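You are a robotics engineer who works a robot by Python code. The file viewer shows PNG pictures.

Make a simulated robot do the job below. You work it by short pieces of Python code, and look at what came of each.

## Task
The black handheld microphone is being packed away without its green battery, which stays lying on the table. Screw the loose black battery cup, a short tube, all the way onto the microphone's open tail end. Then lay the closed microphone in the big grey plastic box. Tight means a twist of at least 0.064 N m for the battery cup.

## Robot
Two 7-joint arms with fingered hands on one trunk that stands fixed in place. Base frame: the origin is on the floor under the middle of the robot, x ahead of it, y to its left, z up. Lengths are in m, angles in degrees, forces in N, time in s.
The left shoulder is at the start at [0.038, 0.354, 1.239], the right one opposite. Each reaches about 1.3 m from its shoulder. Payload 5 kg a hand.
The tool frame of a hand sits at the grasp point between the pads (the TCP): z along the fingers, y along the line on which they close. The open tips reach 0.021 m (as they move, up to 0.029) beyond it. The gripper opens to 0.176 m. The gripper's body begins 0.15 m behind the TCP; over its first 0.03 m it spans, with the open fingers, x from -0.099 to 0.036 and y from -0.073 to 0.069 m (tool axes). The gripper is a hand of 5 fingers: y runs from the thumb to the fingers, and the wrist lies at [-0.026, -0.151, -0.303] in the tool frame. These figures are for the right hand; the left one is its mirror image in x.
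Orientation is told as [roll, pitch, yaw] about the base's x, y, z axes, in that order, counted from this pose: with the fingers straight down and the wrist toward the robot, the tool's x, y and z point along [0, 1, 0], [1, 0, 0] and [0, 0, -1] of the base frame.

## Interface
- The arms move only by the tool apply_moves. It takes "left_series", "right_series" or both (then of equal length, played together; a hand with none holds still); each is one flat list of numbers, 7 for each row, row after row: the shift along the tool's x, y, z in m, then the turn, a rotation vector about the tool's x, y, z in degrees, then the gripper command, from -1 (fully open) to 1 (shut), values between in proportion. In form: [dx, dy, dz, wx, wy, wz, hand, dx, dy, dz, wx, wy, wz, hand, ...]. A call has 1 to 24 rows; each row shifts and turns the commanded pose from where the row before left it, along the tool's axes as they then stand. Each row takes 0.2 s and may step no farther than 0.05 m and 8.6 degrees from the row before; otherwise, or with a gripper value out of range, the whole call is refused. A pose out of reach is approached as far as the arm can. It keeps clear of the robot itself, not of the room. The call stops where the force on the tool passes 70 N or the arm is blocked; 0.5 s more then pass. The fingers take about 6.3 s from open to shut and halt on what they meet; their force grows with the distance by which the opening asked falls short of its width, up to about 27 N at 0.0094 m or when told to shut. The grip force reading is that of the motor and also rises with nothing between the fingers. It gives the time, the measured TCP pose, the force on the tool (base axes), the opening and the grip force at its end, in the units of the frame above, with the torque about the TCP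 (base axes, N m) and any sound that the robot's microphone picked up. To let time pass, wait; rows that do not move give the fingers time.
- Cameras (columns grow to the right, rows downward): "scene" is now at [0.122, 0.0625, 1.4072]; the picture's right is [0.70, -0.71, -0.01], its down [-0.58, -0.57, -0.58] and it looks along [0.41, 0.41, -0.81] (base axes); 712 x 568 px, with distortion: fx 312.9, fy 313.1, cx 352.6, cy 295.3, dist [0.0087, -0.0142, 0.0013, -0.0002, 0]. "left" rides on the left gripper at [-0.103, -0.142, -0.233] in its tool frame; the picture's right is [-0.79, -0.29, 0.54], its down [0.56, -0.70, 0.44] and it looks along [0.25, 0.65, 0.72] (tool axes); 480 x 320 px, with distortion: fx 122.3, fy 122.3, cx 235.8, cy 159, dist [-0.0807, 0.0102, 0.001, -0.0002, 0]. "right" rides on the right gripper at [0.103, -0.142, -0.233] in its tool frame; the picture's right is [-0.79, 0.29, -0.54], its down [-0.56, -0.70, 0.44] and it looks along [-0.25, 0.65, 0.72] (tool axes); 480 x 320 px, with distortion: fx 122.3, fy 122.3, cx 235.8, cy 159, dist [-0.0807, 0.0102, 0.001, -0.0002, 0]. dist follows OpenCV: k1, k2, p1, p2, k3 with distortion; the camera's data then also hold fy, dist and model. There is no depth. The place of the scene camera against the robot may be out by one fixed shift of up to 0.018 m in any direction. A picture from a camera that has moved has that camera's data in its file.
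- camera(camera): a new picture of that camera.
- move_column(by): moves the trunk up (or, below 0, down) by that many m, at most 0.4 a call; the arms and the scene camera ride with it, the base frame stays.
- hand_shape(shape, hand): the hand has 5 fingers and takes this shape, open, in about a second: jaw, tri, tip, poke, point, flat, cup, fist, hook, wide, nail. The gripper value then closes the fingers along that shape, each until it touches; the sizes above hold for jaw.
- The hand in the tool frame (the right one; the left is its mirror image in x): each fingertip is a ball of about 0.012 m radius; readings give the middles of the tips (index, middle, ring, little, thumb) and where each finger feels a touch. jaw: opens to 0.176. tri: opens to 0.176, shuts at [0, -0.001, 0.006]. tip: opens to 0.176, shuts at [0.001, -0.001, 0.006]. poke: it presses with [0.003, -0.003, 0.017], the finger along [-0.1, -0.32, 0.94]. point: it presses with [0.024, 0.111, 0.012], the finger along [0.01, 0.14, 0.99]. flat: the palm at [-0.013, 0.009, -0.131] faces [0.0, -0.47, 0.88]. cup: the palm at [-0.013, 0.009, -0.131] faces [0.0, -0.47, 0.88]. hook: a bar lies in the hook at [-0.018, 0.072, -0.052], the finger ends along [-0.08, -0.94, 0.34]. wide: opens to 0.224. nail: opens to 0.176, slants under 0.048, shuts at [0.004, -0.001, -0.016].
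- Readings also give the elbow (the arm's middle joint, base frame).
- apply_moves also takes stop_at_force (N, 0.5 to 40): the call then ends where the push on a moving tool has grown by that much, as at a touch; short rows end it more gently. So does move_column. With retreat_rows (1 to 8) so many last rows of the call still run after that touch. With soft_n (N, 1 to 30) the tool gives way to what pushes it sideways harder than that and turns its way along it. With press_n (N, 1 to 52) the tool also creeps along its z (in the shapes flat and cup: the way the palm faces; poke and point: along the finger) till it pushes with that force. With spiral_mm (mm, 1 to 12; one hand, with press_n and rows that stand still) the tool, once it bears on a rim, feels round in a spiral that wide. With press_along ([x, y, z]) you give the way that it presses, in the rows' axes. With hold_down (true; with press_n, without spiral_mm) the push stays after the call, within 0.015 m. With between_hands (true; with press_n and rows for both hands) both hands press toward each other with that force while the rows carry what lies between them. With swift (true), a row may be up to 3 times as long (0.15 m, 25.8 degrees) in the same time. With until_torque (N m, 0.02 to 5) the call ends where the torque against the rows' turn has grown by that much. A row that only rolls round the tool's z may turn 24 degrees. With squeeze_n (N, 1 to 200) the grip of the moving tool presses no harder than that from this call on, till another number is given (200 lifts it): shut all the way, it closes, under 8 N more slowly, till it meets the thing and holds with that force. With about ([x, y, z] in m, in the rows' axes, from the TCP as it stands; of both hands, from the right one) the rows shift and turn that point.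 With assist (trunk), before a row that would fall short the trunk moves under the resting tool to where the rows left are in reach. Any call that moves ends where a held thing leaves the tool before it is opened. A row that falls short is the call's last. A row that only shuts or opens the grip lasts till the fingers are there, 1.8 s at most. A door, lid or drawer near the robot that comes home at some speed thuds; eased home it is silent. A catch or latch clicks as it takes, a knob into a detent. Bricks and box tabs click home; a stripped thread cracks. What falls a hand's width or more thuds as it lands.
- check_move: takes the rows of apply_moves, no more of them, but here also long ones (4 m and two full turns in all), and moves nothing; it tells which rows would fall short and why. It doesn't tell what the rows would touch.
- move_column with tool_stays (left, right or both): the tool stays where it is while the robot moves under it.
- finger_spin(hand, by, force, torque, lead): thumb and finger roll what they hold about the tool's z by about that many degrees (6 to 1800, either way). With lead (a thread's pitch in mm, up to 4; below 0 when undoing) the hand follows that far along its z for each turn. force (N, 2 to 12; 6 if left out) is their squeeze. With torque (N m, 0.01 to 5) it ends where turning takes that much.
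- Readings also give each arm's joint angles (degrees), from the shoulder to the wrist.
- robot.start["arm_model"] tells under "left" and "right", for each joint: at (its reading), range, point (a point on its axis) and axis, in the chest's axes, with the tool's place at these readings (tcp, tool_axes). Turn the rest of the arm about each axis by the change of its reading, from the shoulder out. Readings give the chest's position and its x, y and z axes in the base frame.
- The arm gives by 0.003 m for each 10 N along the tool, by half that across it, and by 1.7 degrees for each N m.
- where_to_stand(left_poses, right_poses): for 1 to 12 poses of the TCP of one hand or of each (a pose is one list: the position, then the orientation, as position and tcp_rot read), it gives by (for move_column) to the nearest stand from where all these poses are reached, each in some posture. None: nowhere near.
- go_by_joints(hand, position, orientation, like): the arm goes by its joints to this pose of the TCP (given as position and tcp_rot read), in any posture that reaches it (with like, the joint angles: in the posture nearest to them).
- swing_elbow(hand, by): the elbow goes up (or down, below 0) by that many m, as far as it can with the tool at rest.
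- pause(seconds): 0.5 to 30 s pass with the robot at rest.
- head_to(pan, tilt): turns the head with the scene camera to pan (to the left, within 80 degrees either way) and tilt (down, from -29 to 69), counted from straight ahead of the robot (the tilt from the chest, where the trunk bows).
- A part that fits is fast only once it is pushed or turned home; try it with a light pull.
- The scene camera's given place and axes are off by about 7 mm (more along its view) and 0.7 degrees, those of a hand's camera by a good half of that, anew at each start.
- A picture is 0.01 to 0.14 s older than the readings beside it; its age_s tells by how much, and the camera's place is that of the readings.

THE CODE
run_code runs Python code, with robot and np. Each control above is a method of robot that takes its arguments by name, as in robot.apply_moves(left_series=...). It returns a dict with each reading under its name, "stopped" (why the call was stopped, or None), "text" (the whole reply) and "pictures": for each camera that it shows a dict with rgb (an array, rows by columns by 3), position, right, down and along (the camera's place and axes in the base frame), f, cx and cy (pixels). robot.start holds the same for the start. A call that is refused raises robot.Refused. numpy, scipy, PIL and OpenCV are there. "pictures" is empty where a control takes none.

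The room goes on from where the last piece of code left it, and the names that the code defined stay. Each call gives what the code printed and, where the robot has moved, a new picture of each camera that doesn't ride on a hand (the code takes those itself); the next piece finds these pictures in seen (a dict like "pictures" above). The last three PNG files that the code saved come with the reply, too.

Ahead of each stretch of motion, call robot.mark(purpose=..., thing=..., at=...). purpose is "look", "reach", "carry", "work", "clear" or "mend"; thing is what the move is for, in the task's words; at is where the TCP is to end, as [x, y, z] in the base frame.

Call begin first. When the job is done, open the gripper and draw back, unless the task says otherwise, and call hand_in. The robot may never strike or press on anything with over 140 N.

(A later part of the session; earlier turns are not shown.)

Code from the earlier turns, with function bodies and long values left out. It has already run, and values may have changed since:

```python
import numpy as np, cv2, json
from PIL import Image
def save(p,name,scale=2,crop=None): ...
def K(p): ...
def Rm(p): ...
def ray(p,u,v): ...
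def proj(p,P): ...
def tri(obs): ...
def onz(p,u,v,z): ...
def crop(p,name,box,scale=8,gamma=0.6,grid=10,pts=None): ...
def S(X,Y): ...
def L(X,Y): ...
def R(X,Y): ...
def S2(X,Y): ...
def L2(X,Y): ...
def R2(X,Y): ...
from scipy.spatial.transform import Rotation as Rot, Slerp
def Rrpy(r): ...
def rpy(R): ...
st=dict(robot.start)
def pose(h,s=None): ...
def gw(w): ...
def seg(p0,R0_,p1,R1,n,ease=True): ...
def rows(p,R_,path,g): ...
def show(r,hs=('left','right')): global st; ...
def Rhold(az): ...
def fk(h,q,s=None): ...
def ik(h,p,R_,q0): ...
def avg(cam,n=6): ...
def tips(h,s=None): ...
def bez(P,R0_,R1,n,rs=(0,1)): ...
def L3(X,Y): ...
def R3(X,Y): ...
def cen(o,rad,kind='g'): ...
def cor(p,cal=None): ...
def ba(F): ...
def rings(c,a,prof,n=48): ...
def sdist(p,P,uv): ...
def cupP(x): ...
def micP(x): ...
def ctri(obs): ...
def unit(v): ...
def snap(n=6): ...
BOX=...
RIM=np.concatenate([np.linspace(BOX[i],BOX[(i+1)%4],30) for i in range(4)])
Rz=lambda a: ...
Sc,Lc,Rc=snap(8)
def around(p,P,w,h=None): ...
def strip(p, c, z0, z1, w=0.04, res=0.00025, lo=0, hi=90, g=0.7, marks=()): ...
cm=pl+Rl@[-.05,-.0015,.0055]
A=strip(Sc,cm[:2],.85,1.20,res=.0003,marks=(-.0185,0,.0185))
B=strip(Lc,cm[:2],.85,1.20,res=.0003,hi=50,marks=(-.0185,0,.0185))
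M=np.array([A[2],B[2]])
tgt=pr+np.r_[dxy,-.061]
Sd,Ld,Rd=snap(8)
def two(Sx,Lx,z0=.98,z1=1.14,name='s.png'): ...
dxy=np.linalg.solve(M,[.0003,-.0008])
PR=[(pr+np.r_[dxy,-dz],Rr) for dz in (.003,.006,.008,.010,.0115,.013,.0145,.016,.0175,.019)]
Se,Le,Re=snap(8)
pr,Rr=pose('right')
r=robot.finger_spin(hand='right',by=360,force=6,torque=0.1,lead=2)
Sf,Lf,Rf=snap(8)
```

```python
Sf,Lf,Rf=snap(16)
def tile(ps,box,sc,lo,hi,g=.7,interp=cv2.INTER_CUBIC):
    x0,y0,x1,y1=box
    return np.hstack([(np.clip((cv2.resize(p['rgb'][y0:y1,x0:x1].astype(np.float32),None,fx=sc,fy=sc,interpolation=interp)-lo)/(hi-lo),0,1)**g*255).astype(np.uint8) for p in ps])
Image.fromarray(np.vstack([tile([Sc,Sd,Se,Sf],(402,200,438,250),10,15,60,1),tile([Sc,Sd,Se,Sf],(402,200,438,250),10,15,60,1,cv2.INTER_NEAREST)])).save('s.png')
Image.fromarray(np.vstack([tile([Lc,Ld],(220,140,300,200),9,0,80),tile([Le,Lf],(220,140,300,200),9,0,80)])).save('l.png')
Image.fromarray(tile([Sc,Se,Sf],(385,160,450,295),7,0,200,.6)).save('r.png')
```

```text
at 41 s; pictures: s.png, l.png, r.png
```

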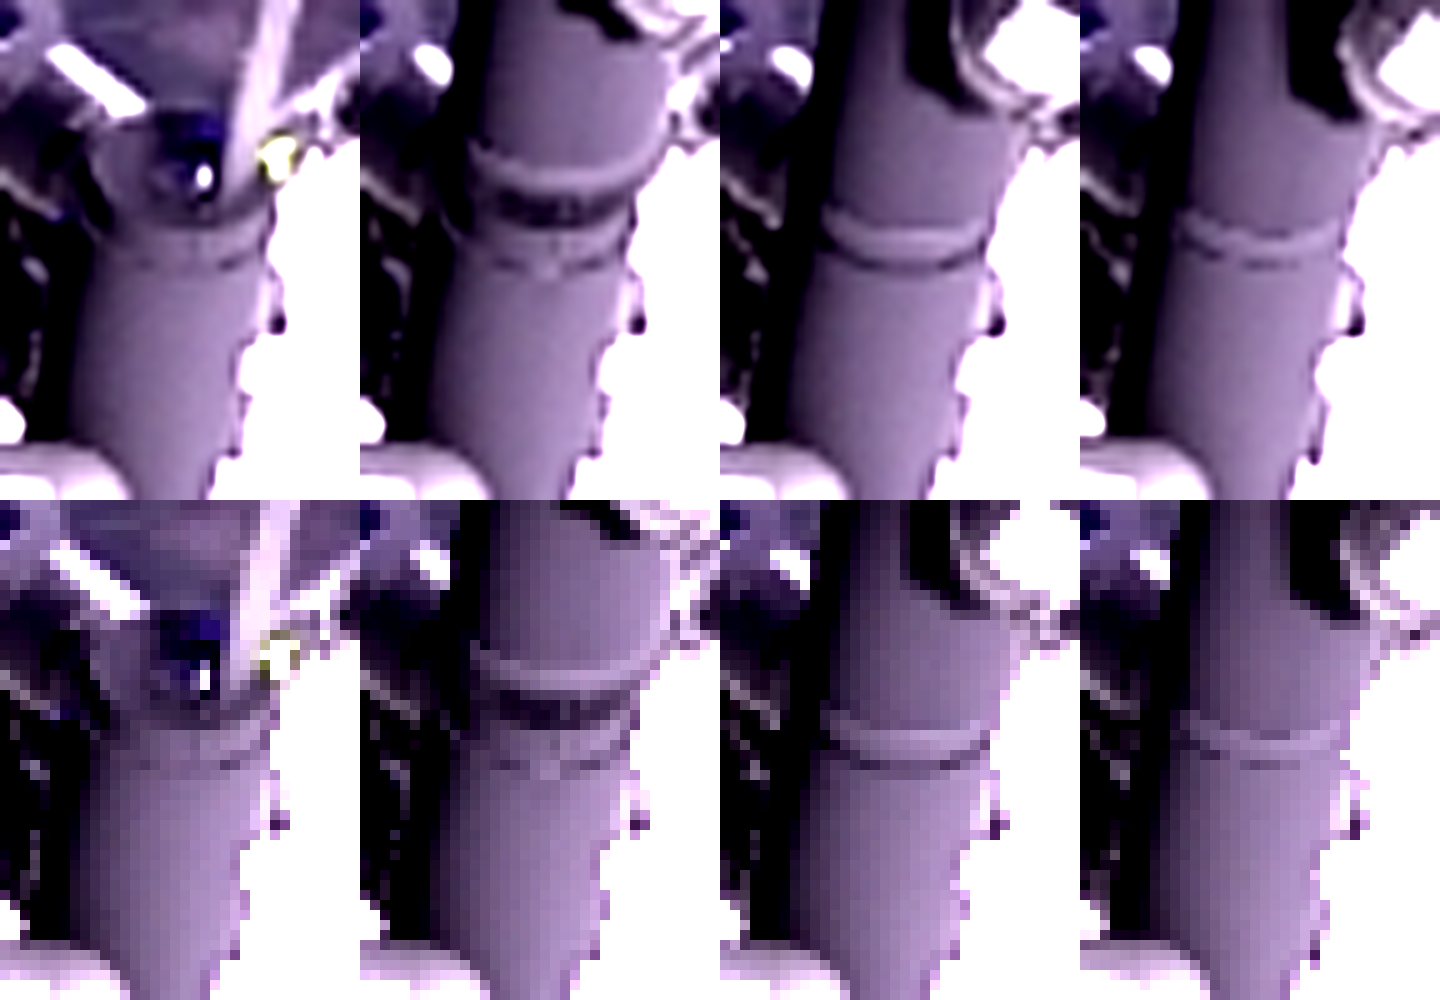

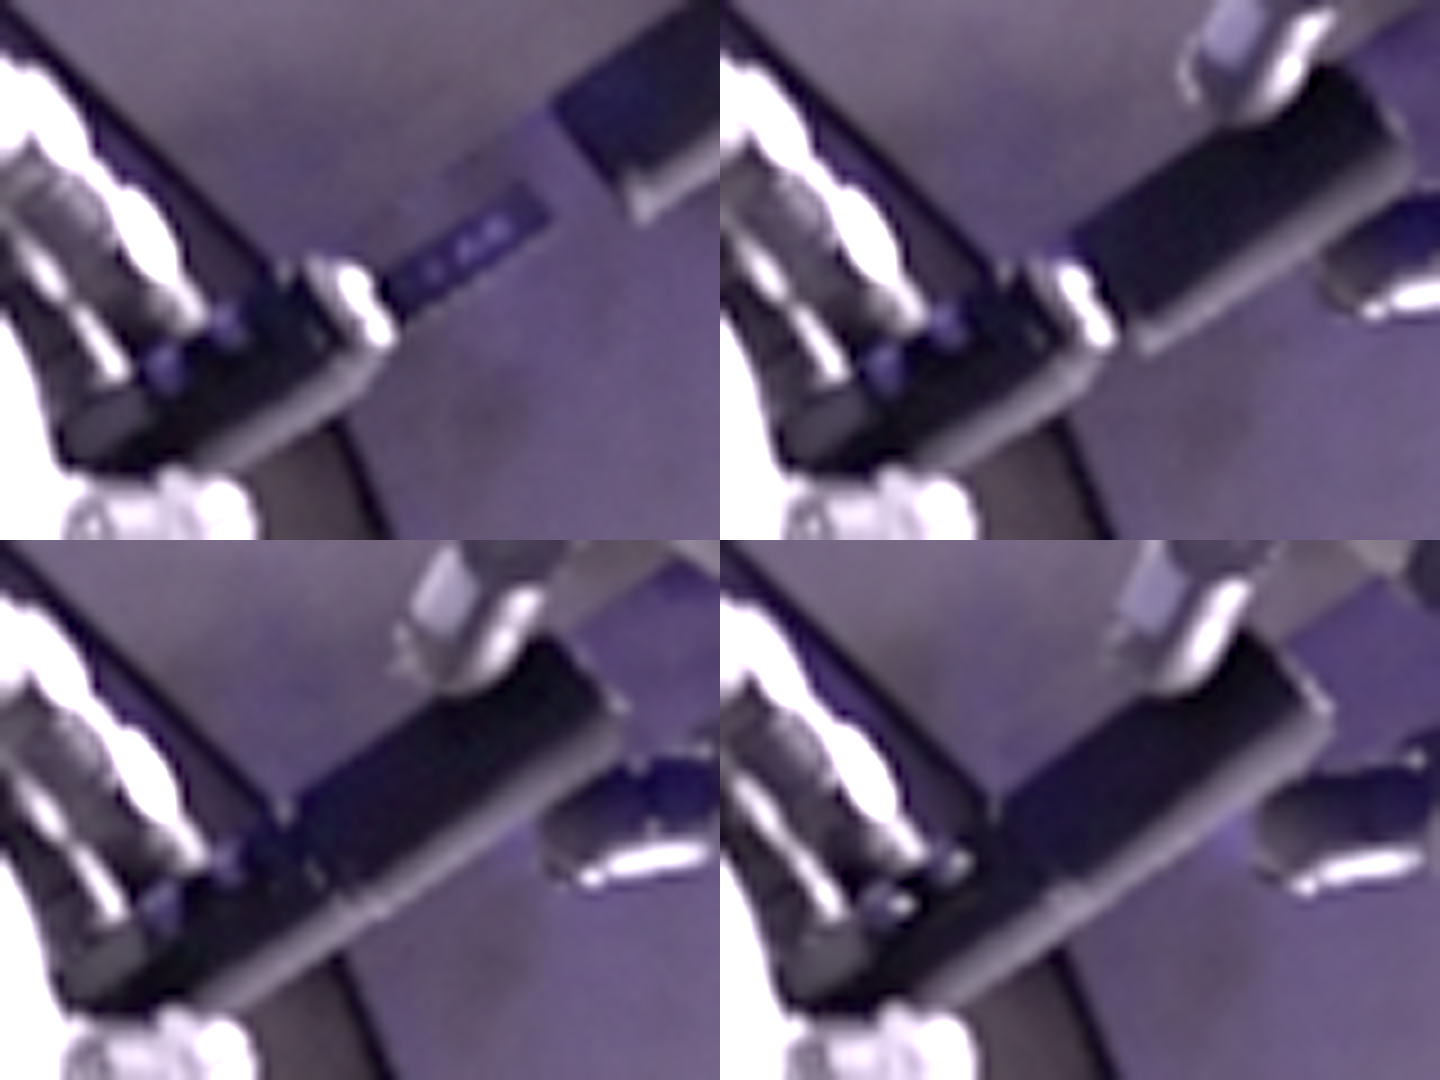

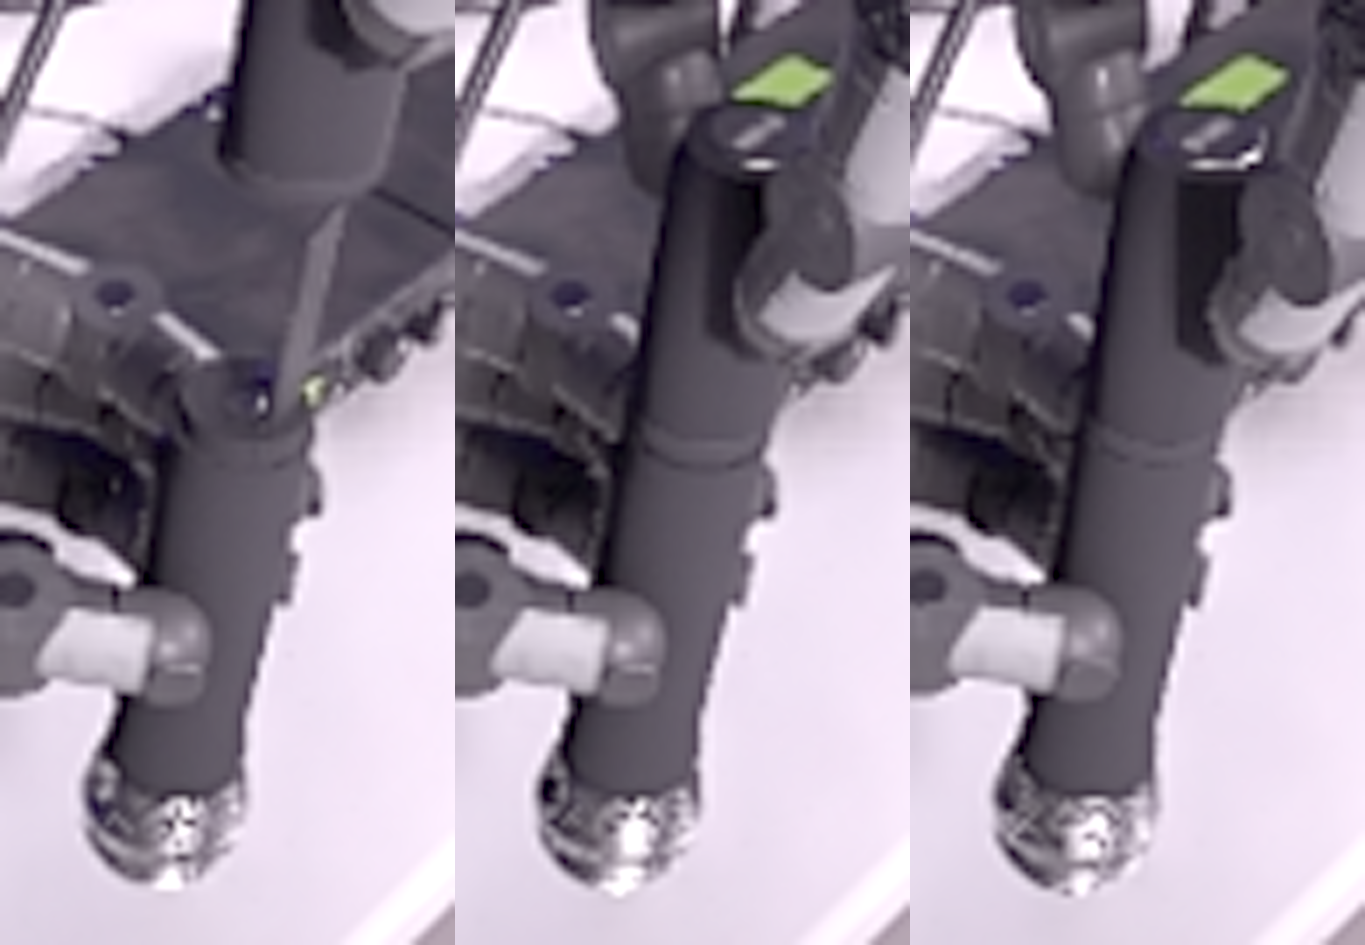

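```python
def unwrap(p,c,a,h0,h1,rad=.0185,span=75,res=.0001):
    p=cor(p);a=unit(a);f=p['position']-c;f=unit(f-a*(f@a));e=np.cross(a,f)
    th=np.radians(np.linspace(-span,span,300));h=np.arange(h1,h0,-res);T,H=np.meshgrid(th,h)
    P=c+H[...,None]*a+rad*(np.cos(T)[...,None]*f+np.sin(T)[...,None]*e)
    uv=proj(p,P.reshape(-1,3)).reshape(*T.shape,2).astype(np.float32)
    return cv2.remap(p['rgb'].mean(2).astype(np.float32),uv[...,0],uv[...,1],cv2.INTER_LINEAR),h
def ax(s,l): return np.r_[cm[:2]+np.linalg.solve(M,[(s-267)*.00015,(l-801)*.00015]),1.028]
ims=[];pf=[]
for p,c in((Sc,ax(251,800)),(Sd,ax(251,803)),(Se,ax(251,793)),(Sf,ax(249,783))):
    u,h=unwrap(p,c,[0,0,1],-.015,.03,res=.00005);ims.append(u);pf.append(u[:,90:250].mean(1))
im=(np.clip((np.hstack(ims)-25)/25,0,1)*255).astype(np.uint8);im=np.dstack([im]*3).copy()
for i,q in enumerate(pf):
    cv2.polylines(im,[np.stack([i*300+150+(q-np.median(q))*20,np.arange(len(q))],1).astype(np.int32)],False,(255,0,0),1)
for k in range(-14,30,2):
    Y=int((.03-k/1000)/.00005);cv2.putText(im,'%.3f'%(1.028+k/1000),(0,Y+4),0,.4,(255,255,0),1)
Image.fromarray(im).save('s.png')
A2=[strip(p,cm[:2],.85,1.13,res=.00025,hi=110)[0] for p in (Se,Sf)]+[strip(p,cm[:2],.85,1.13,res=.00025,hi=60)[0] for p in (Le,Lf)]
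Image.fromarray(np.hstack(A2)).save('l.png')
```

```text
at 41 s; pictures: s.png, l.png
```

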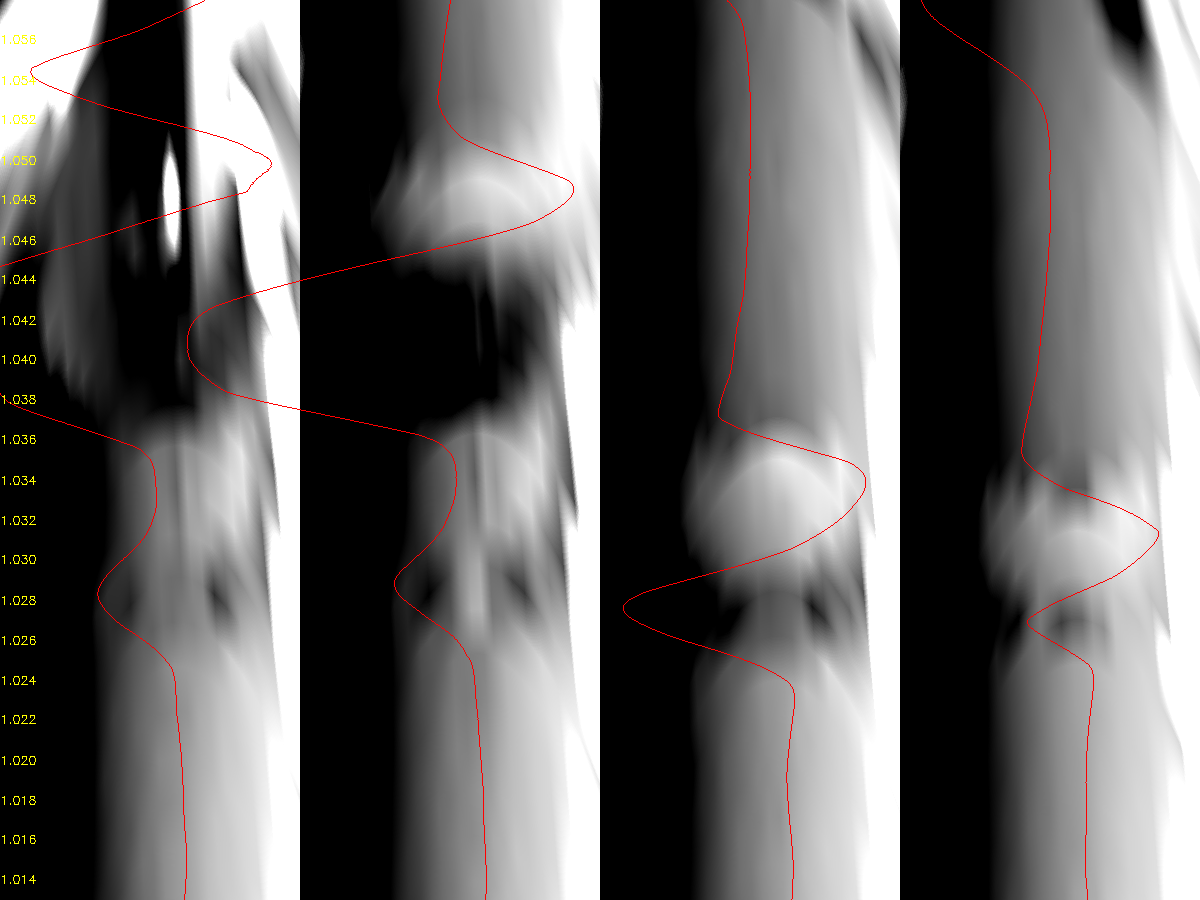

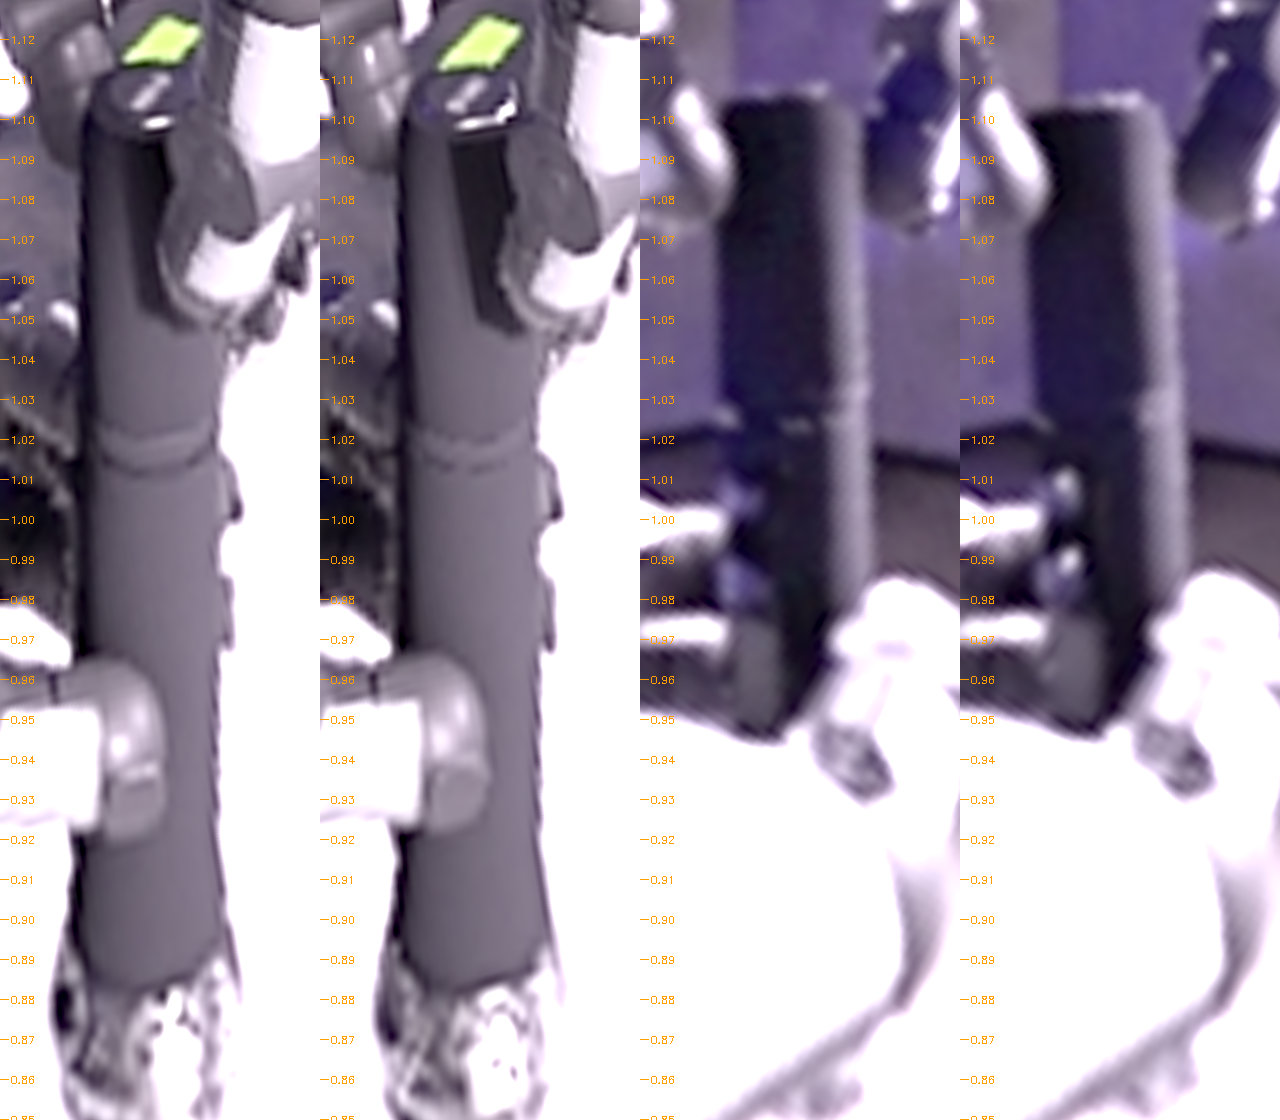

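```python
pr,Rr=pose('right')
robot.mark(purpose='work',thing='black battery cup',at=(pr+[0,0,-.001]).round(4).tolist())
r=robot.finger_spin(hand='right',by=270,force=6,torque=0.11,lead=2.5);show(r);st8=dict(st)
Sg,Lg,Rg=snap(12);two(Sg,Lg)
Image.fromarray(tile([Se,Sf,Sg],(402,200,438,250),12,15,60,1)).save('r.png')
```

```text
t 46.8 stopped the twist at the wrist rose to the torque asked for
  left_position [0.5103, 0.294, 0.9743]
  left_tcp_rot [-89.8, 0.0, 10.5]
  left_wrist_force [0.7, 0.9, -2.9]
  left_mean force [0.19, 0.0, -1.9]
  left_torque [0.0, 0.01, -0.01]
  left_width 0.029
  left_finger_force 25.8
  left_shape jaw
  left_fingertips [[-0.0104, 0.0236, 0.0077], [0.0192, 0.0253, 0.006], [0.0486, 0.0259, -0.0005], [0.0741, 0.0223, -0.0209], [0.0003, -0.0331, 0.0053]]
  left_touch [[-0.0088, 0.0155, 0.0066], [0.0197, 0.0151, 0.0056], [0.0479, 0.0134, 0.0024], None, [0.0005, -0.0218, 0.0049]]
  left_joint angles [-21.7, 16.7, 24.3, 134.9, 97.1, -51.5, 29.9]
  left_elbow [-0.1387, 0.5126, 0.8004]
  right_position [0.5106, 0.2909, 1.0904]
  right_tcp_rot [0.1, 0.0, 65.0]
  right_wrist_force [0.8, 0.2, -0.6]
  right_mean force [-0.23, 0.22, 0.14]
  right_torque [-0.03, -0.02, -0.02]
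  right_width 0.043
  right_finger_force 0.1
  right_shape tip
  right_fingertips [[0.0008, 0.0325, 0.0068], [-0.0155, -0.0051, -0.0899], [-0.0446, -0.0106, -0.1037], [-0.0638, -0.0119, -0.1138], [0.0002, -0.0343, 0.0049]]
  right_joint angles [114.2, 0.0, -88.9, 101.6, 84.2, -58.3, 44.2]
  right_elbow [0.5089, -0.319, 1.4134]
  trunk travel left (down, up) [-0.398, 0.403]
  chest position [0.0343, 0.0003, 1.2399]
  chest axes [[0.9964, 0.0, -0.0853], [0.0, 1.0, -0.0002], [0.0853, 0.0002, 0.9964]]
  head pan, tilt [44.6, 53.9]
  fingers rolled 40.0
  strokes 1
at 47 s; pictures: scene, s.png, r.png
```

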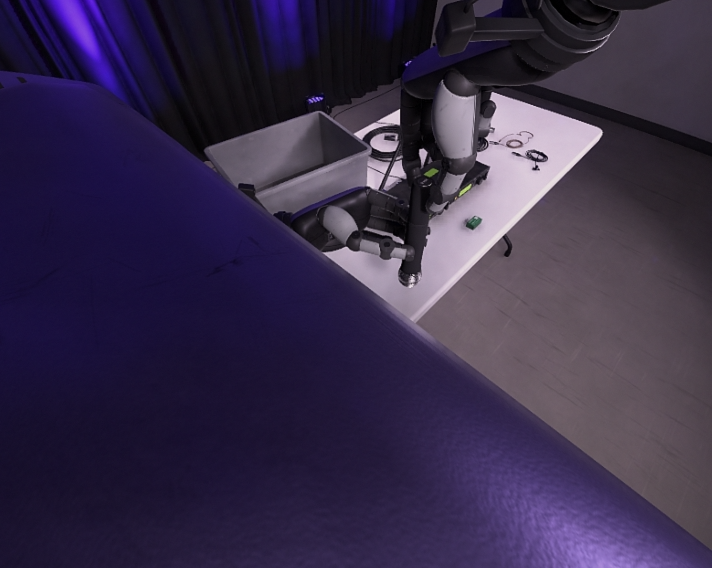

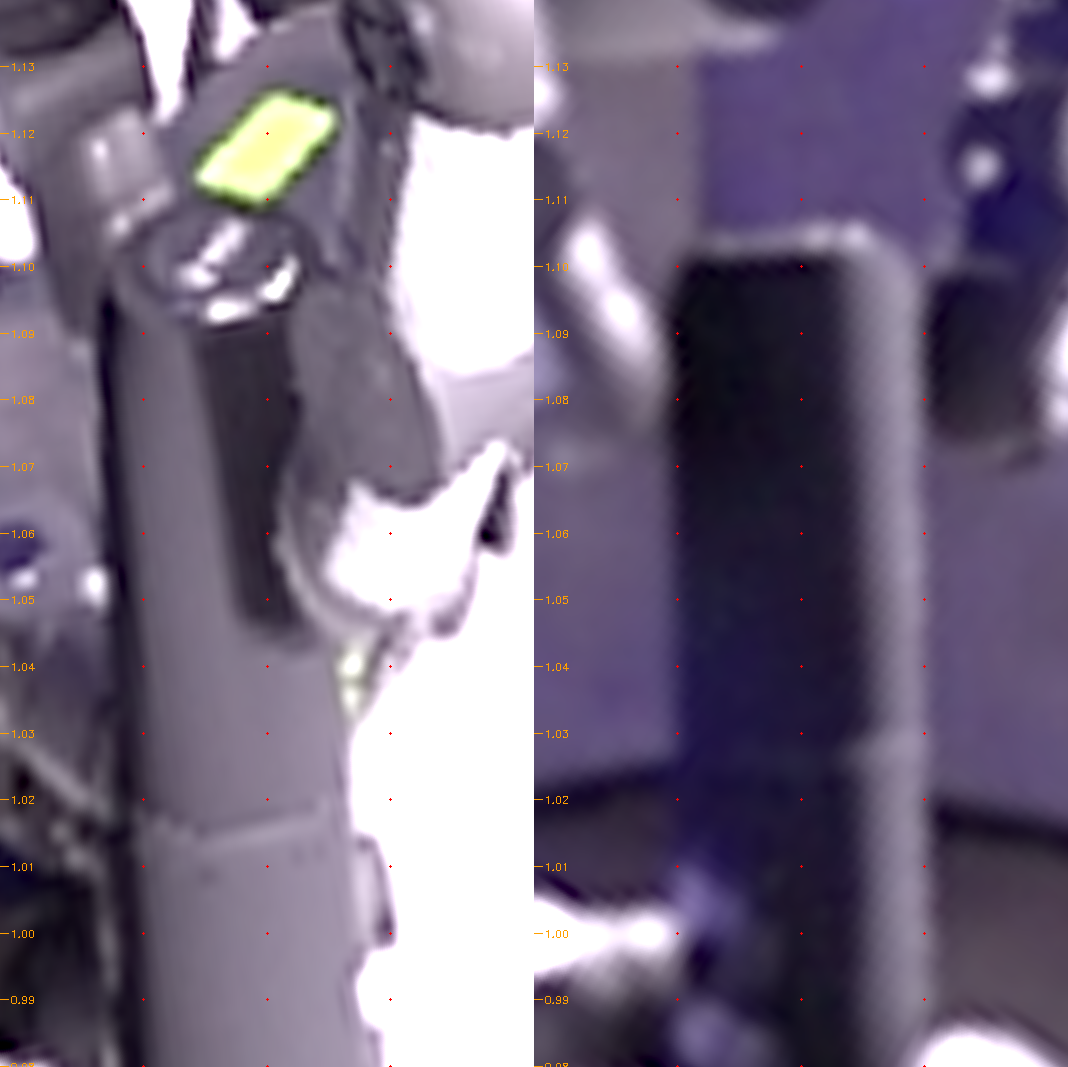

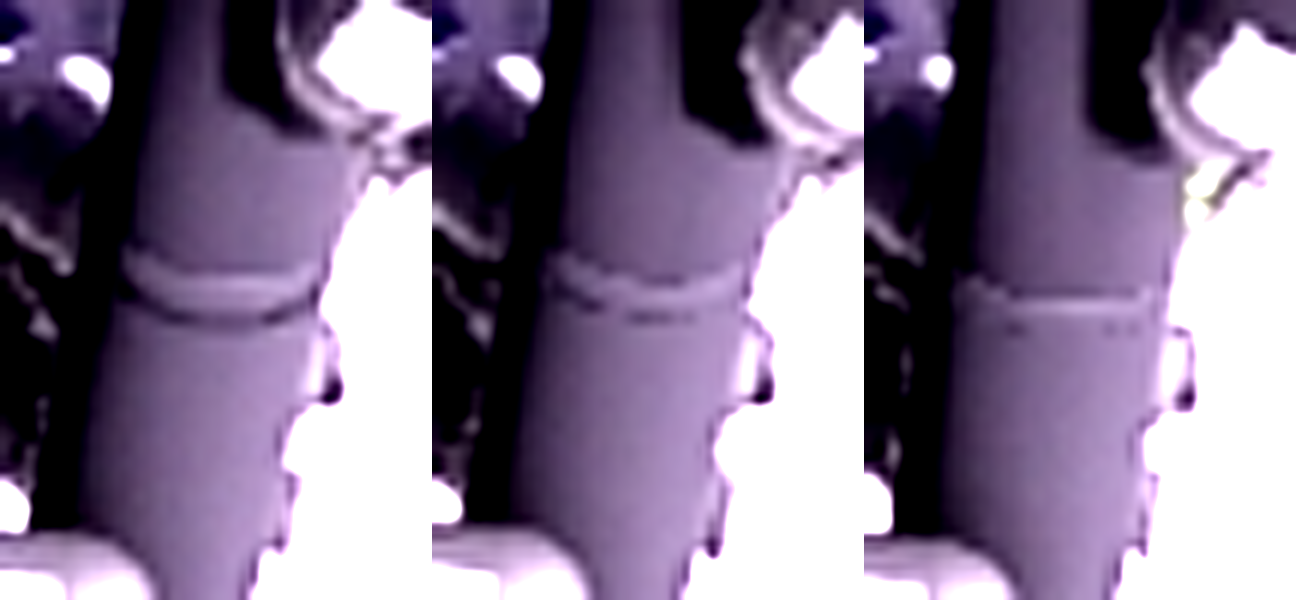

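```python
pr,Rr=pose('right')
robot.mark(purpose='clear',thing='black battery cup',at=[.58,.06,1.13])
PR=[(pr+[0,0,.002],Rr),(pr+[0,0,.01],Rr)]+bez([pr+[0,0,.01],pr+[0,0,.09],[.53,.22,1.19],[.58,.06,1.13]],Rr,Rrpy([0,0,50]),11,rs=(.3,1))
r=robot.apply_moves(right_series=rows(pr,Rr,PR,gw(.09)));show(r)
pl,Rl=pose('left')
BC=BOX.mean(0);print(BC)
def Rlay(yaw): return Rrpy([0,0,yaw])@Rot.from_euler('y',3.8,degrees=True).as_matrix()
def sim(path,q):
    for p,R_ in path:
        q,e=ik('left',p,R_,q);J=fk('left',q)[2];u=unit(J[3]-J[5])
        d=[np.linalg.norm(RIM-(J[5]+u*s),axis=1).min().round(3) for s in(0,.1,.2,.3)]
        hp=p+np.array([[.095,0,.006],[-.11,0,.006],[.08,.04,-.06],[.08,.03,-.13],[.03,-.08,-.21],[-.103,-.142,-.233]])@R_.T
        print(p.round(3),q.round(0),round(e,2),'elb',J[3].round(2),'fore',*d,'hand',np.linalg.norm(hp[:,None]-RIM,axis=2).min(1).round(2))
    return q
for yaw in(79,-101):
    RB_=Rlay(yaw);print(yaw,RB_[:,0])
    top=np.r_[BC[:2],.99]
    path=bez([pl,pl+[.03,.1,.07],[.59,.7,1.08],top],Rl,RB_,22)+bez([top,np.r_[BC[:2],.775]],RB_,RB_,6)
    sim(path,np.array(st['left_joint angles']))
```

```text
.  30. 141.  79. -55.  57.] 0.0 elb [-0.11  0.59  0.82] fore 0.217 0.244 0.304 0.381 hand [0.33 0.41 0.26 0.21 0.22 0.33]
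[0.528 0.365 1.008] [-18.  29.  33. 142.  75. -59.  64.] 0.0 elb [-0.1   0.62  0.83] fore 0.236 0.249 0.298 0.368 hand [0.31 0.39 0.24 0.19 0.23 0.35]
[0.533 0.39  1.016] [-17.  33.  35. 143.  73. -63.  70.] 0.0 elb [-0.08  0.65  0.85] fore 0.258 0.257 0.292 0.353 hand [0.28 0.38 0.21 0.17 0.23 0.37]
[0.539 0.417 1.023] [-16.  38.  37. 143.  71. -68.  76.] 0.0 elb [-0.06  0.68  0.87] fore 0.283 0.268 0.289 0.339 hand [0.25 0.36 0.19 0.16 0.24 0.38]
[0.545 0.447 1.029] [-14.  43.  39. 143.  70. -73.  81.] 0.0 elb [-0.05  0.71  0.9 ] fore 0.308 0.281 0.289 0.329 hand [0.22 0.34 0.16 0.15 0.25 0.4 ]
[0.551 0.48  1.035] [-13.  48.  41. 142.  69. -77.  85.] 0.0 elb [-0.03  0.74  0.93] fore 0.332 0.298 0.295 0.324 hand [0.19 0.31 0.14 0.15 0.26 0.41]
[0.557 0.514 1.039] [-12.  54.  42. 140.  69. -82.  88.] 0.0 elb [-0.01  0.77  0.97] fore 0.356 0.315 0.304 0.325 hand [0.16 0.29 0.13 0.15 0.28 0.42]
[0.563 0.549 1.042] [-12.  59.  42. 137.  69. -86.  90.] 0.0 elb [-0.    0.79  1.  ] fore 0.377 0.333 0.317 0.331 hand [0.13 0.26 0.12 0.16 0.29 0.43]
[0.569 0.584 1.044] [-11.  64.  42. 134.  68. -89.  91.] 0.0 elb [0.01 0.81 1.04] fore 0.395 0.35 0.331 0.341 hand [0.1  0.23 0.12 0.18 0.3  0.43]
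[0.575 0.618 1.043] [-11.  69.  41. 131.  68. -92.  92.] 0.0 elb [0.02 0.83 1.08] fore 0.41 0.365 0.345 0.352 hand [0.09 0.2  0.13 0.19 0.31 0.43]
[0.581 0.651 1.041] [-12.  74.  39. 128.  67. -94.  93.] 0.0 elb [0.03 0.84 1.12] fore 0.421 0.378 0.358 0.365 hand [0.08 0.18 0.15 0.21 0.32 0.42]
[0.586 0.682 1.038] [-12.  78.  37. 125.  66. -95.  94.] 0.0 elb [0.04 0.85 1.15] fore 0.427 0.388 0.37 0.378 hand [0.09 0.16 0.16 0.23 0.32 0.41]
[0.59  0.711 1.033] [-13.  83.  35. 122.  65. -96.  95.] 0.0 elb [0.05 0.85 1.19] fore 0.429 0.396 0.381 0.39 hand [0.1  0.15 0.18 0.24 0.33 0.4 ]
[0.594 0.736 1.027] [-15.  87.  33. 119.  65. -96.  97.] 0.0 elb [0.07 0.85 1.23] fore 0.426 0.401 0.39 0.402 hand [0.11 0.14 0.19 0.24 0.32 0.39]
[0.597 0.758 1.02 ] [-17.  92.  31. 117.  65. -96.  98.] 0.0 elb [0.08 0.85 1.26] fore 0.421 0.405 0.397 0.413 hand [0.13 0.13 0.19 0.24 0.32 0.37]
[0.6   0.777 1.012] [-19.  96.  30. 114.  65. -96. 100.] 0.0 elb [0.09 0.85 1.29] fore 0.412 0.405 0.402 0.421 hand [0.13 0.13 0.19 0.25 0.32 0.35]
[0.602 0.792 1.004] [-22. 100.  29. 112.  66. -95. 102.] 0.0 elb [0.11 0.84 1.32] fore 0.402 0.403 0.405 0.427 hand [0.13 0.12 0.19 0.25 0.31 0.33]
[0.604 0.804 0.997] [-25. 103.  28. 110.  66. -95. 103.] 0.0 elb [0.13 0.84 1.34] fore 0.392 0.399 0.406 0.43 hand [0.13 0.11 0.18 0.24 0.3  0.32]
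[0.605 0.814 0.99 ] [-27. 105.  28. 109.  66. -95. 104.] 0.0 elb [0.14 0.83 1.35] fore 0.382 0.394 0.406 0.432 hand [0.12 0.1  0.17 0.24 0.29 0.3 ]
[0.605 0.814 0.964] [-29. 105.  27. 109.  65. -93. 106.] 0.0 elb [0.15 0.83 1.35] fore 0.356 0.373 0.389 0.419 hand [0.11 0.09 0.15 0.22 0.27 0.28]
[0.605 0.814 0.926] [-32. 106.  26. 109.  64. -90. 108.] 0.0 elb [0.15 0.83 1.34] fore 0.318 0.342 0.365 0.402 hand [0.1  0.08 0.12 0.18 0.23 0.24]
[0.605 0.814 0.883] [-37. 106.  26. 109.  62. -86. 111.] 0.0 elb [0.16 0.83 1.33] fore 0.275 0.306 0.338 0.382 hand [0.1  0.09 0.1  0.15 0.19 0.2 ]
[0.605 0.814 0.839] [-42. 108.  25. 108.  61. -82. 115.] 0.0 elb [0.18 0.83 1.33] fore 0.231 0.271 0.312 0.362 hand [0.12 0.12 0.1  0.12 0.15 0.15]
[0.605 0.814 0.801] [-46. 109.  25. 107.  60. -79. 118.] 0.0 elb [0.2  0.82 1.33] fore 0.193 0.241 0.289 0.344 hand [0.15 0.15 0.11 0.11 0.11 0.11]
[0.605 0.814 0.775] [-50. 110.  25. 106.  59. -76. 120.] 0.0 elb [0.21 0.82 1.32] fore 0.167 0.22 0.273 0.331 hand [0.17 0.17 0.12 0.11 0.09 0.09]
-101 [ 0.97946904 -0.1903895   0.0662739 ]
[0.513 0.302 0.98 ] [-18.  19.  24. 132.  98. -53.  29.] 0.0 elb [-0.11  0.53  0.79] fore 0.16 0.219 0.301 0.392 hand [0.39 0.43 0.31 0.25 0.22 0.28]
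[0.516 0.313 0.986] [-16.  21.  25. 130. 101. -56.  25.] 0.0 elb [-0.09  0.55  0.8 ] fore 0.139 0.194 0.275 0.366 hand [0.37 0.43 0.3  0.23 0.2  0.27]
[0.519 0.327 0.993] [-13.  24.  26. 127. 104. -59.  22.] 0.0 elb [-0.07  0.57  0.8 ] fore 0.12 0.165 0.245 0.336 hand [0.35 0.42 0.28 0.22 0.18 0.26]
[0.523 0.344 1.   ] [-10.  27.  27. 124. 108. -63.  18.] 0.0 elb [-0.04  0.59  0.8 ] fore 0.107 0.135 0.212 0.303 hand [0.33 0.42 0.26 0.2  0.16 0.25]
[0.528 0.365 1.008] [ -6.  30.  27. 121. 111. -68.  14.] 0.0 elb [-0.01  0.62  0.81] fore 0.107 0.107 0.177 0.267 hand [0.3  0.4  0.24 0.18 0.15 0.25]
[0.533 0.39  1.016] [ -2.  33.  27. 116. 114. -73.   9.] 0.0 elb [0.02 0.64 0.83] fore 0.122 0.093 0.144 0.23 hand [0.27 0.39 0.22 0.17 0.14 0.24]
[0.539 0.417 1.023] [  2.  36.  27. 111. 116. -78.   4.] 0.0 elb [0.06 0.66 0.84] fore 0.15 0.101 0.118 0.194 hand [0.24 0.37 0.2  0.16 0.14 0.25]
[0.545 0.447 1.029] [  7.  39.  26. 106. 118. -84.  -2.] 0.0 elb [0.09 0.68 0.87] fore 0.186 0.122 0.109 0.164 hand [0.21 0.35 0.18 0.15 0.15 0.25]
[0.551 0.48  1.035] [ 12.  43.  24. 100. 120. -90.  -8.] 0.0 elb [0.12 0.7  0.89] fore 0.22 0.15 0.115 0.144 hand [0.17 0.32 0.17 0.16 0.17 0.26]
[0.557 0.514 1.039] [ 18.  46.  21.  94. 121. -96. -14.] 0.0 elb [0.15 0.72 0.92] fore 0.253 0.18 0.132 0.136 hand [0.14 0.3  0.16 0.17 0.2  0.28]
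[0.563 0.549 1.042] [  24.   48.   18.   88.  121. -102.  -21.] 0.0 elb [0.18 0.73 0.95] fore 0.264 0.211 0.155 0.139 hand [0.12 0.27 0.16 0.18 0.23 0.29]
[0.569 0.584 1.044] [  30.   50.   14.   82.  119. -108.  -28.] 0.0 elb [0.2  0.74 0.97] fore 0.28 0.242 0.182 0.151 hand [0.1  0.24 0.16 0.2  0.26 0.3 ]
[0.575 0.618 1.043] [  36.   52.   11.   77.  117. -114.  -36.] 0.0 elb [0.23 0.75 1.  ] fore 0.299 0.267 0.208 0.168 hand [0.09 0.21 0.16 0.21 0.28 0.31]
[0.581 0.651 1.041] [  41.   57.    1.   72.  119. -115.  -47.] 0.0 elb [0.23 0.77 1.05] fore 0.319 0.286 0.24 0.204 hand [0.09 0.18 0.17 0.23 0.29 0.32]
[0.586 0.682 1.038] [  47.   62.  -11.   68.  121. -115.  -57.] 0.0 elb [0.23 0.79 1.09] fore 0.337 0.307 0.27 0.239 hand [0.1  0.16 0.17 0.24 0.29 0.32]
[0.59  0.711 1.033] [  55.   66.  -23.   64.  122. -115.  -68.] 0.0 elb [0.23 0.8  1.13] fore 0.352 0.325 0.296 0.269 hand [0.11 0.14 0.18 0.24 0.3  0.32]
[0.594 0.736 1.027] [  62.   68.  -34.   62.  122. -115.  -77.] 0.0 elb [0.23 0.81 1.16] fore 0.364 0.34 0.314 0.291 hand [0.12 0.13 0.18 0.25 0.3  0.32]
[0.597 0.758 1.02 ] [  67.   69.  -41.   61.  121. -115.  -84.] 0.0 elb [0.23 0.81 1.17] fore 0.373 0.35 0.327 0.305 hand [0.13 0.13 0.18 0.25 0.3  0.32]
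[0.6   0.777 1.012] [  70.   70.  -45.   61.  118. -115.  -90.] 0.0 elb [0.22 0.81 1.18] fore 0.379 0.356 0.333 0.312 hand [0.13 0.13 0.18 0.25 0.3  0.32]
[0.602 0.792 1.004] [  70.   70.  -45.   61.  115. -115.  -95.] 0.0 elb [0.22 0.82 1.18] fore 0.381 0.359 0.336 0.314 hand [0.13 0.12 0.18 0.25 0.3  0.31]
[0.604 0.804 0.997] [  70.   71.  -45.   62.  113. -114. -100.] 0.0 elb [0.22 0.82 1.19] fore 0.382 0.36 0.336 0.316 hand [0.13 0.11 0.18 0.24 0.3  0.31]
[0.605 0.814 0.99 ] [  69.   72.  -45.   63.  112. -114. -103.] 0.0 elb [0.21 0.82 1.19] fore 0.382 0.36 0.336 0.317 hand [0.12 0.1  0.17 0.24 0.29 0.3 ]
[0.605 0.814 0.964] [  67.   72.  -46.   63.  112. -111. -104.] 0.0 elb [0.21 0.82 1.18] fore 0.356 0.338 0.319 0.305 hand [0.11 0.09 0.15 0.21 0.27 0.28]
[0.605 0.814 0.926] [  64.   72.  -47.   63.  112. -108. -107.] 0.0 elb [0.2  0.82 1.17] fore 0.318 0.307 0.293 0.287 hand [0.1  0.08 0.12 0.18 0.23 0.24]
[0.605 0.814 0.883] [  60.   72.  -47.   63.  113. -105. -109.] 0.0 elb [0.2  0.82 1.16] fore 0.275 0.27 0.263 0.265 hand [0.1  0.09 0.1  0.15 0.19 0.2 ]
[0.605 0.814 0.839] [  57.   71.  -48.   62.  113. -102. -112.] 0.0 elb [0.2  0.82 1.15] fore 0.231 0.234 0.233 0.243 hand [0.12 0.12 0.1  0.12 0.15 0.15]
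[0.605 0.814 0.801] [  55.   70.  -49.   61.  113. -100. -114.] 0.0 elb [0.2  0.82 1.14] fore 0.193 0.202 0.207 0.222 hand [0.15 0.15 0.11 0.11 0.11 0.11]
[0.605 0.814 0.775] [  54.   70.  -49.   59.  113.  -98. -116.] 0.0 elb [0.2  0.81 1.13] fore 0.167 0.18 0.189 0.207 hand [0.17 0.17 0.12 0.11 0.09 0.09]
at 51 s; pictures: scene
```

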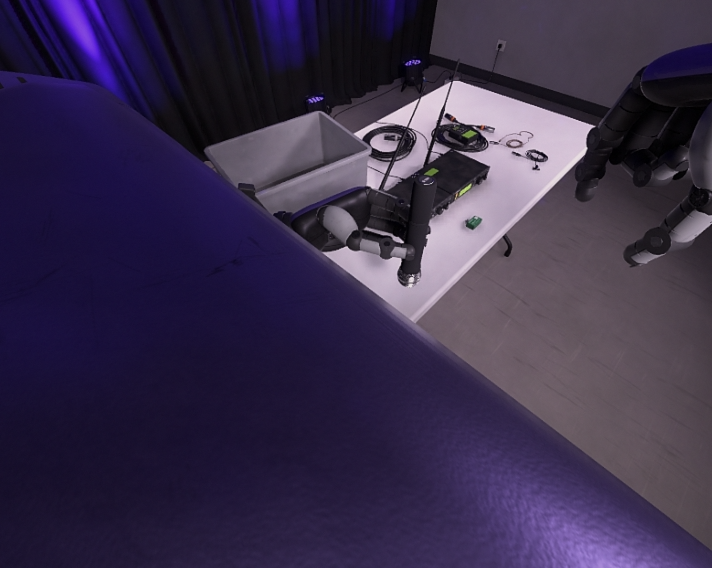

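```python
print(r['stopped'],st['left_position'],st['left_tcp_rot'],st['left_touch'],st['right_position'],[k for k in r if 'sound' in k])
Sh,Lh,Rh=snap(8)
Image.fromarray(np.hstack([strip(p,cm[:2],.83,1.13,res=.0003,hi=h_,marks=(-.0185,0,.0185))[0] for p,h_ in((Sh,130),(Lh,70),(Rh,130))])).save('s.png')
RB_=Rlay(79);top=np.r_[BC[:2]+.012*RB_[:2,1],.96]
PL=bez([pl,pl+[.1,.08,.09],[.60,.80,1.14],top],Rl,RB_,22,rs=(0,.9))
sim(PL,np.array(st['left_joint angles']))
a=np.reshape(rows(pl,Rl,PL,1),(-1,7));print(np.linalg.norm(a[:,:3],axis=1).max(),np.linalg.norm(a[:,3:6],axis=1).max())
print(robot.check_move(left_series=rows(pl,Rl,PL+[(np.r_[top[:2],.77],RB_)],1))['text'])
```

```text
None [0.5103, 0.2939, 0.9743] [-89.8, 0.0, 10.5] [[-0.0106, 0.0142, 0.0076], [0.0193, 0.0137, 0.0057], [0.0465, 0.0133, 0.0015], None, [-0.0007, -0.0218, 0.0052]] [0.58, 0.0573, 1.1276] []
[0.518 0.301 0.981] [-20.  19.  24. 135.  91. -51.  37.] 0.0 elb [-0.12  0.53  0.8 ] fore 0.182 0.237 0.315 0.403 hand [0.39 0.43 0.31 0.25 0.23 0.3 ]
[0.526 0.311 0.99 ] [-19.  22.  25. 137.  85. -52.  45.] 0.0 elb [-0.11  0.55  0.8 ] fore 0.191 0.234 0.305 0.389 hand [0.37 0.43 0.3  0.24 0.23 0.31]
[0.536 0.325 0.999] [-17.  24.  26. 139.  80. -54.  53.] 0.0 elb [-0.1   0.57  0.81] fore 0.205 0.233 0.294 0.373 hand [0.35 0.42 0.28 0.22 0.23 0.33]
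[0.545 0.343 1.009] [-15.  28.  28. 141.  75. -58.  62.] 0.0 elb [-0.08  0.6   0.82] fore 0.224 0.234 0.282 0.353 hand [0.33 0.41 0.26 0.21 0.23 0.35]
[0.554 0.366 1.02 ] [-13.  32.  30. 142.  71. -62.  70.] 0.0 elb [-0.05  0.63  0.83] fore 0.248 0.24 0.271 0.331 hand [0.3  0.4  0.23 0.19 0.24 0.37]
[0.563 0.394 1.031] [-10.  37.  32. 142.  69. -67.  76.] 0.0 elb [-0.03  0.67  0.86] fore 0.276 0.25 0.263 0.31 hand [0.27 0.38 0.21 0.17 0.25 0.39]
[0.571 0.425 1.041] [ -8.  43.  34. 142.  68. -73.  82.] 0.0 elb [-0.01  0.71  0.89] fore 0.306 0.267 0.263 0.295 hand [0.24 0.36 0.18 0.16 0.26 0.41]
[0.578 0.461 1.05 ] [ -6.  49.  35. 140.  68. -78.  86.] 0.0 elb [0.01 0.74 0.92] fore 0.337 0.289 0.272 0.29 hand [0.2  0.33 0.16 0.16 0.28 0.42]
[0.584 0.499 1.058] [ -4.  55.  35. 138.  68. -83.  89.] 0.0 elb [0.03 0.77 0.97] fore 0.367 0.314 0.289 0.296 hand [0.17 0.31 0.15 0.17 0.29 0.44]
[0.589 0.539 1.065] [ -3.  61.  35. 135.  69. -87.  91.] 0.0 elb [0.04 0.8  1.01] fore 0.394 0.34 0.31 0.311 hand [0.14 0.28 0.14 0.18 0.31 0.45]
[0.594 0.58  1.068] [ -2.  66.  35. 132.  69. -91.  92.] 0.0 elb [0.05 0.82 1.06] fore 0.418 0.365 0.333 0.33 hand [0.12 0.25 0.15 0.2  0.33 0.45]
[0.597 0.62  1.07 ] [ -2.  72.  33. 128.  69. -93.  93.] 0.0 elb [0.05 0.83 1.1 ] fore 0.437 0.386 0.356 0.352 hand [0.11 0.22 0.16 0.22 0.34 0.45]
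[0.599 0.659 1.068] [ -2.  77.  31. 125.  68. -95.  94.] 0.0 elb [0.06 0.85 1.15] fore 0.449 0.403 0.376 0.374 hand [0.11 0.2  0.18 0.24 0.35 0.45]
[0.601 0.695 1.064] [ -3.  83.  29. 122.  68. -96.  95.] 0.0 elb [0.06 0.85 1.19] fore 0.455 0.417 0.394 0.395 hand [0.12 0.18 0.19 0.26 0.35 0.43]
[0.603 0.727 1.056] [ -5.  89.  26. 119.  68. -96.  96.] 0.0 elb [0.07 0.85 1.24] fore 0.454 0.426 0.409 0.416 hand [0.13 0.17 0.21 0.27 0.35 0.42]
[0.604 0.755 1.046] [ -9.  95.  24. 116.  68. -95.  98.] 0.0 elb [0.08 0.85 1.29] fore 0.447 0.43 0.421 0.434 hand [0.14 0.16 0.21 0.27 0.35 0.4 ]
[0.604 0.777 1.034] [-13. 100.  23. 113.  69. -94. 101.] 0.0 elb [0.1  0.84 1.33] fore 0.434 0.429 0.428 0.447 hand [0.15 0.14 0.21 0.27 0.34 0.37]
[0.605 0.795 1.019] [-18. 105.  23. 111.  69. -94. 103.] 0.0 elb [0.12 0.83 1.36] fore 0.416 0.422 0.43 0.454 hand [0.14 0.13 0.2  0.26 0.32 0.34]
[0.606 0.808 1.004] [-22. 109.  23. 109.  69. -93. 105.] 0.0 elb [0.14 0.82 1.38] fore 0.396 0.411 0.426 0.454 hand [0.13 0.11 0.19 0.25 0.31 0.32]
[0.606 0.817 0.988] [-23. 108.  22. 108.  68. -92. 105.] 0.0 elb [0.14 0.83 1.37] fore 0.38 0.397 0.414 0.444 hand [0.12 0.1  0.17 0.23 0.29 0.3 ]
[0.607 0.823 0.973] [-24. 108.  21. 108.  67. -91. 105.] 0.0 elb [0.14 0.83 1.37] fore 0.365 0.384 0.404 0.436 hand [0.11 0.09 0.15 0.22 0.28 0.29]
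[0.607 0.825 0.96 ] [-25. 107.  21. 108.  67. -90. 106.] 0.0 elb [0.15 0.83 1.36] fore 0.352 0.373 0.395 0.429 hand [0.11 0.09 0.14 0.21 0.27 0.27]
0.04125741105118312 7.000957446160254
every row is in reach
left fingertips at the last pose, as now bent (base frame): [[0.626, 0.846, 0.762], [0.597, 0.853, 0.765], [0.568, 0.858, 0.772], [0.544, 0.862, 0.795], [0.605, 0.793, 0.764]]
at 51 s; pictures: scene, s.png
```

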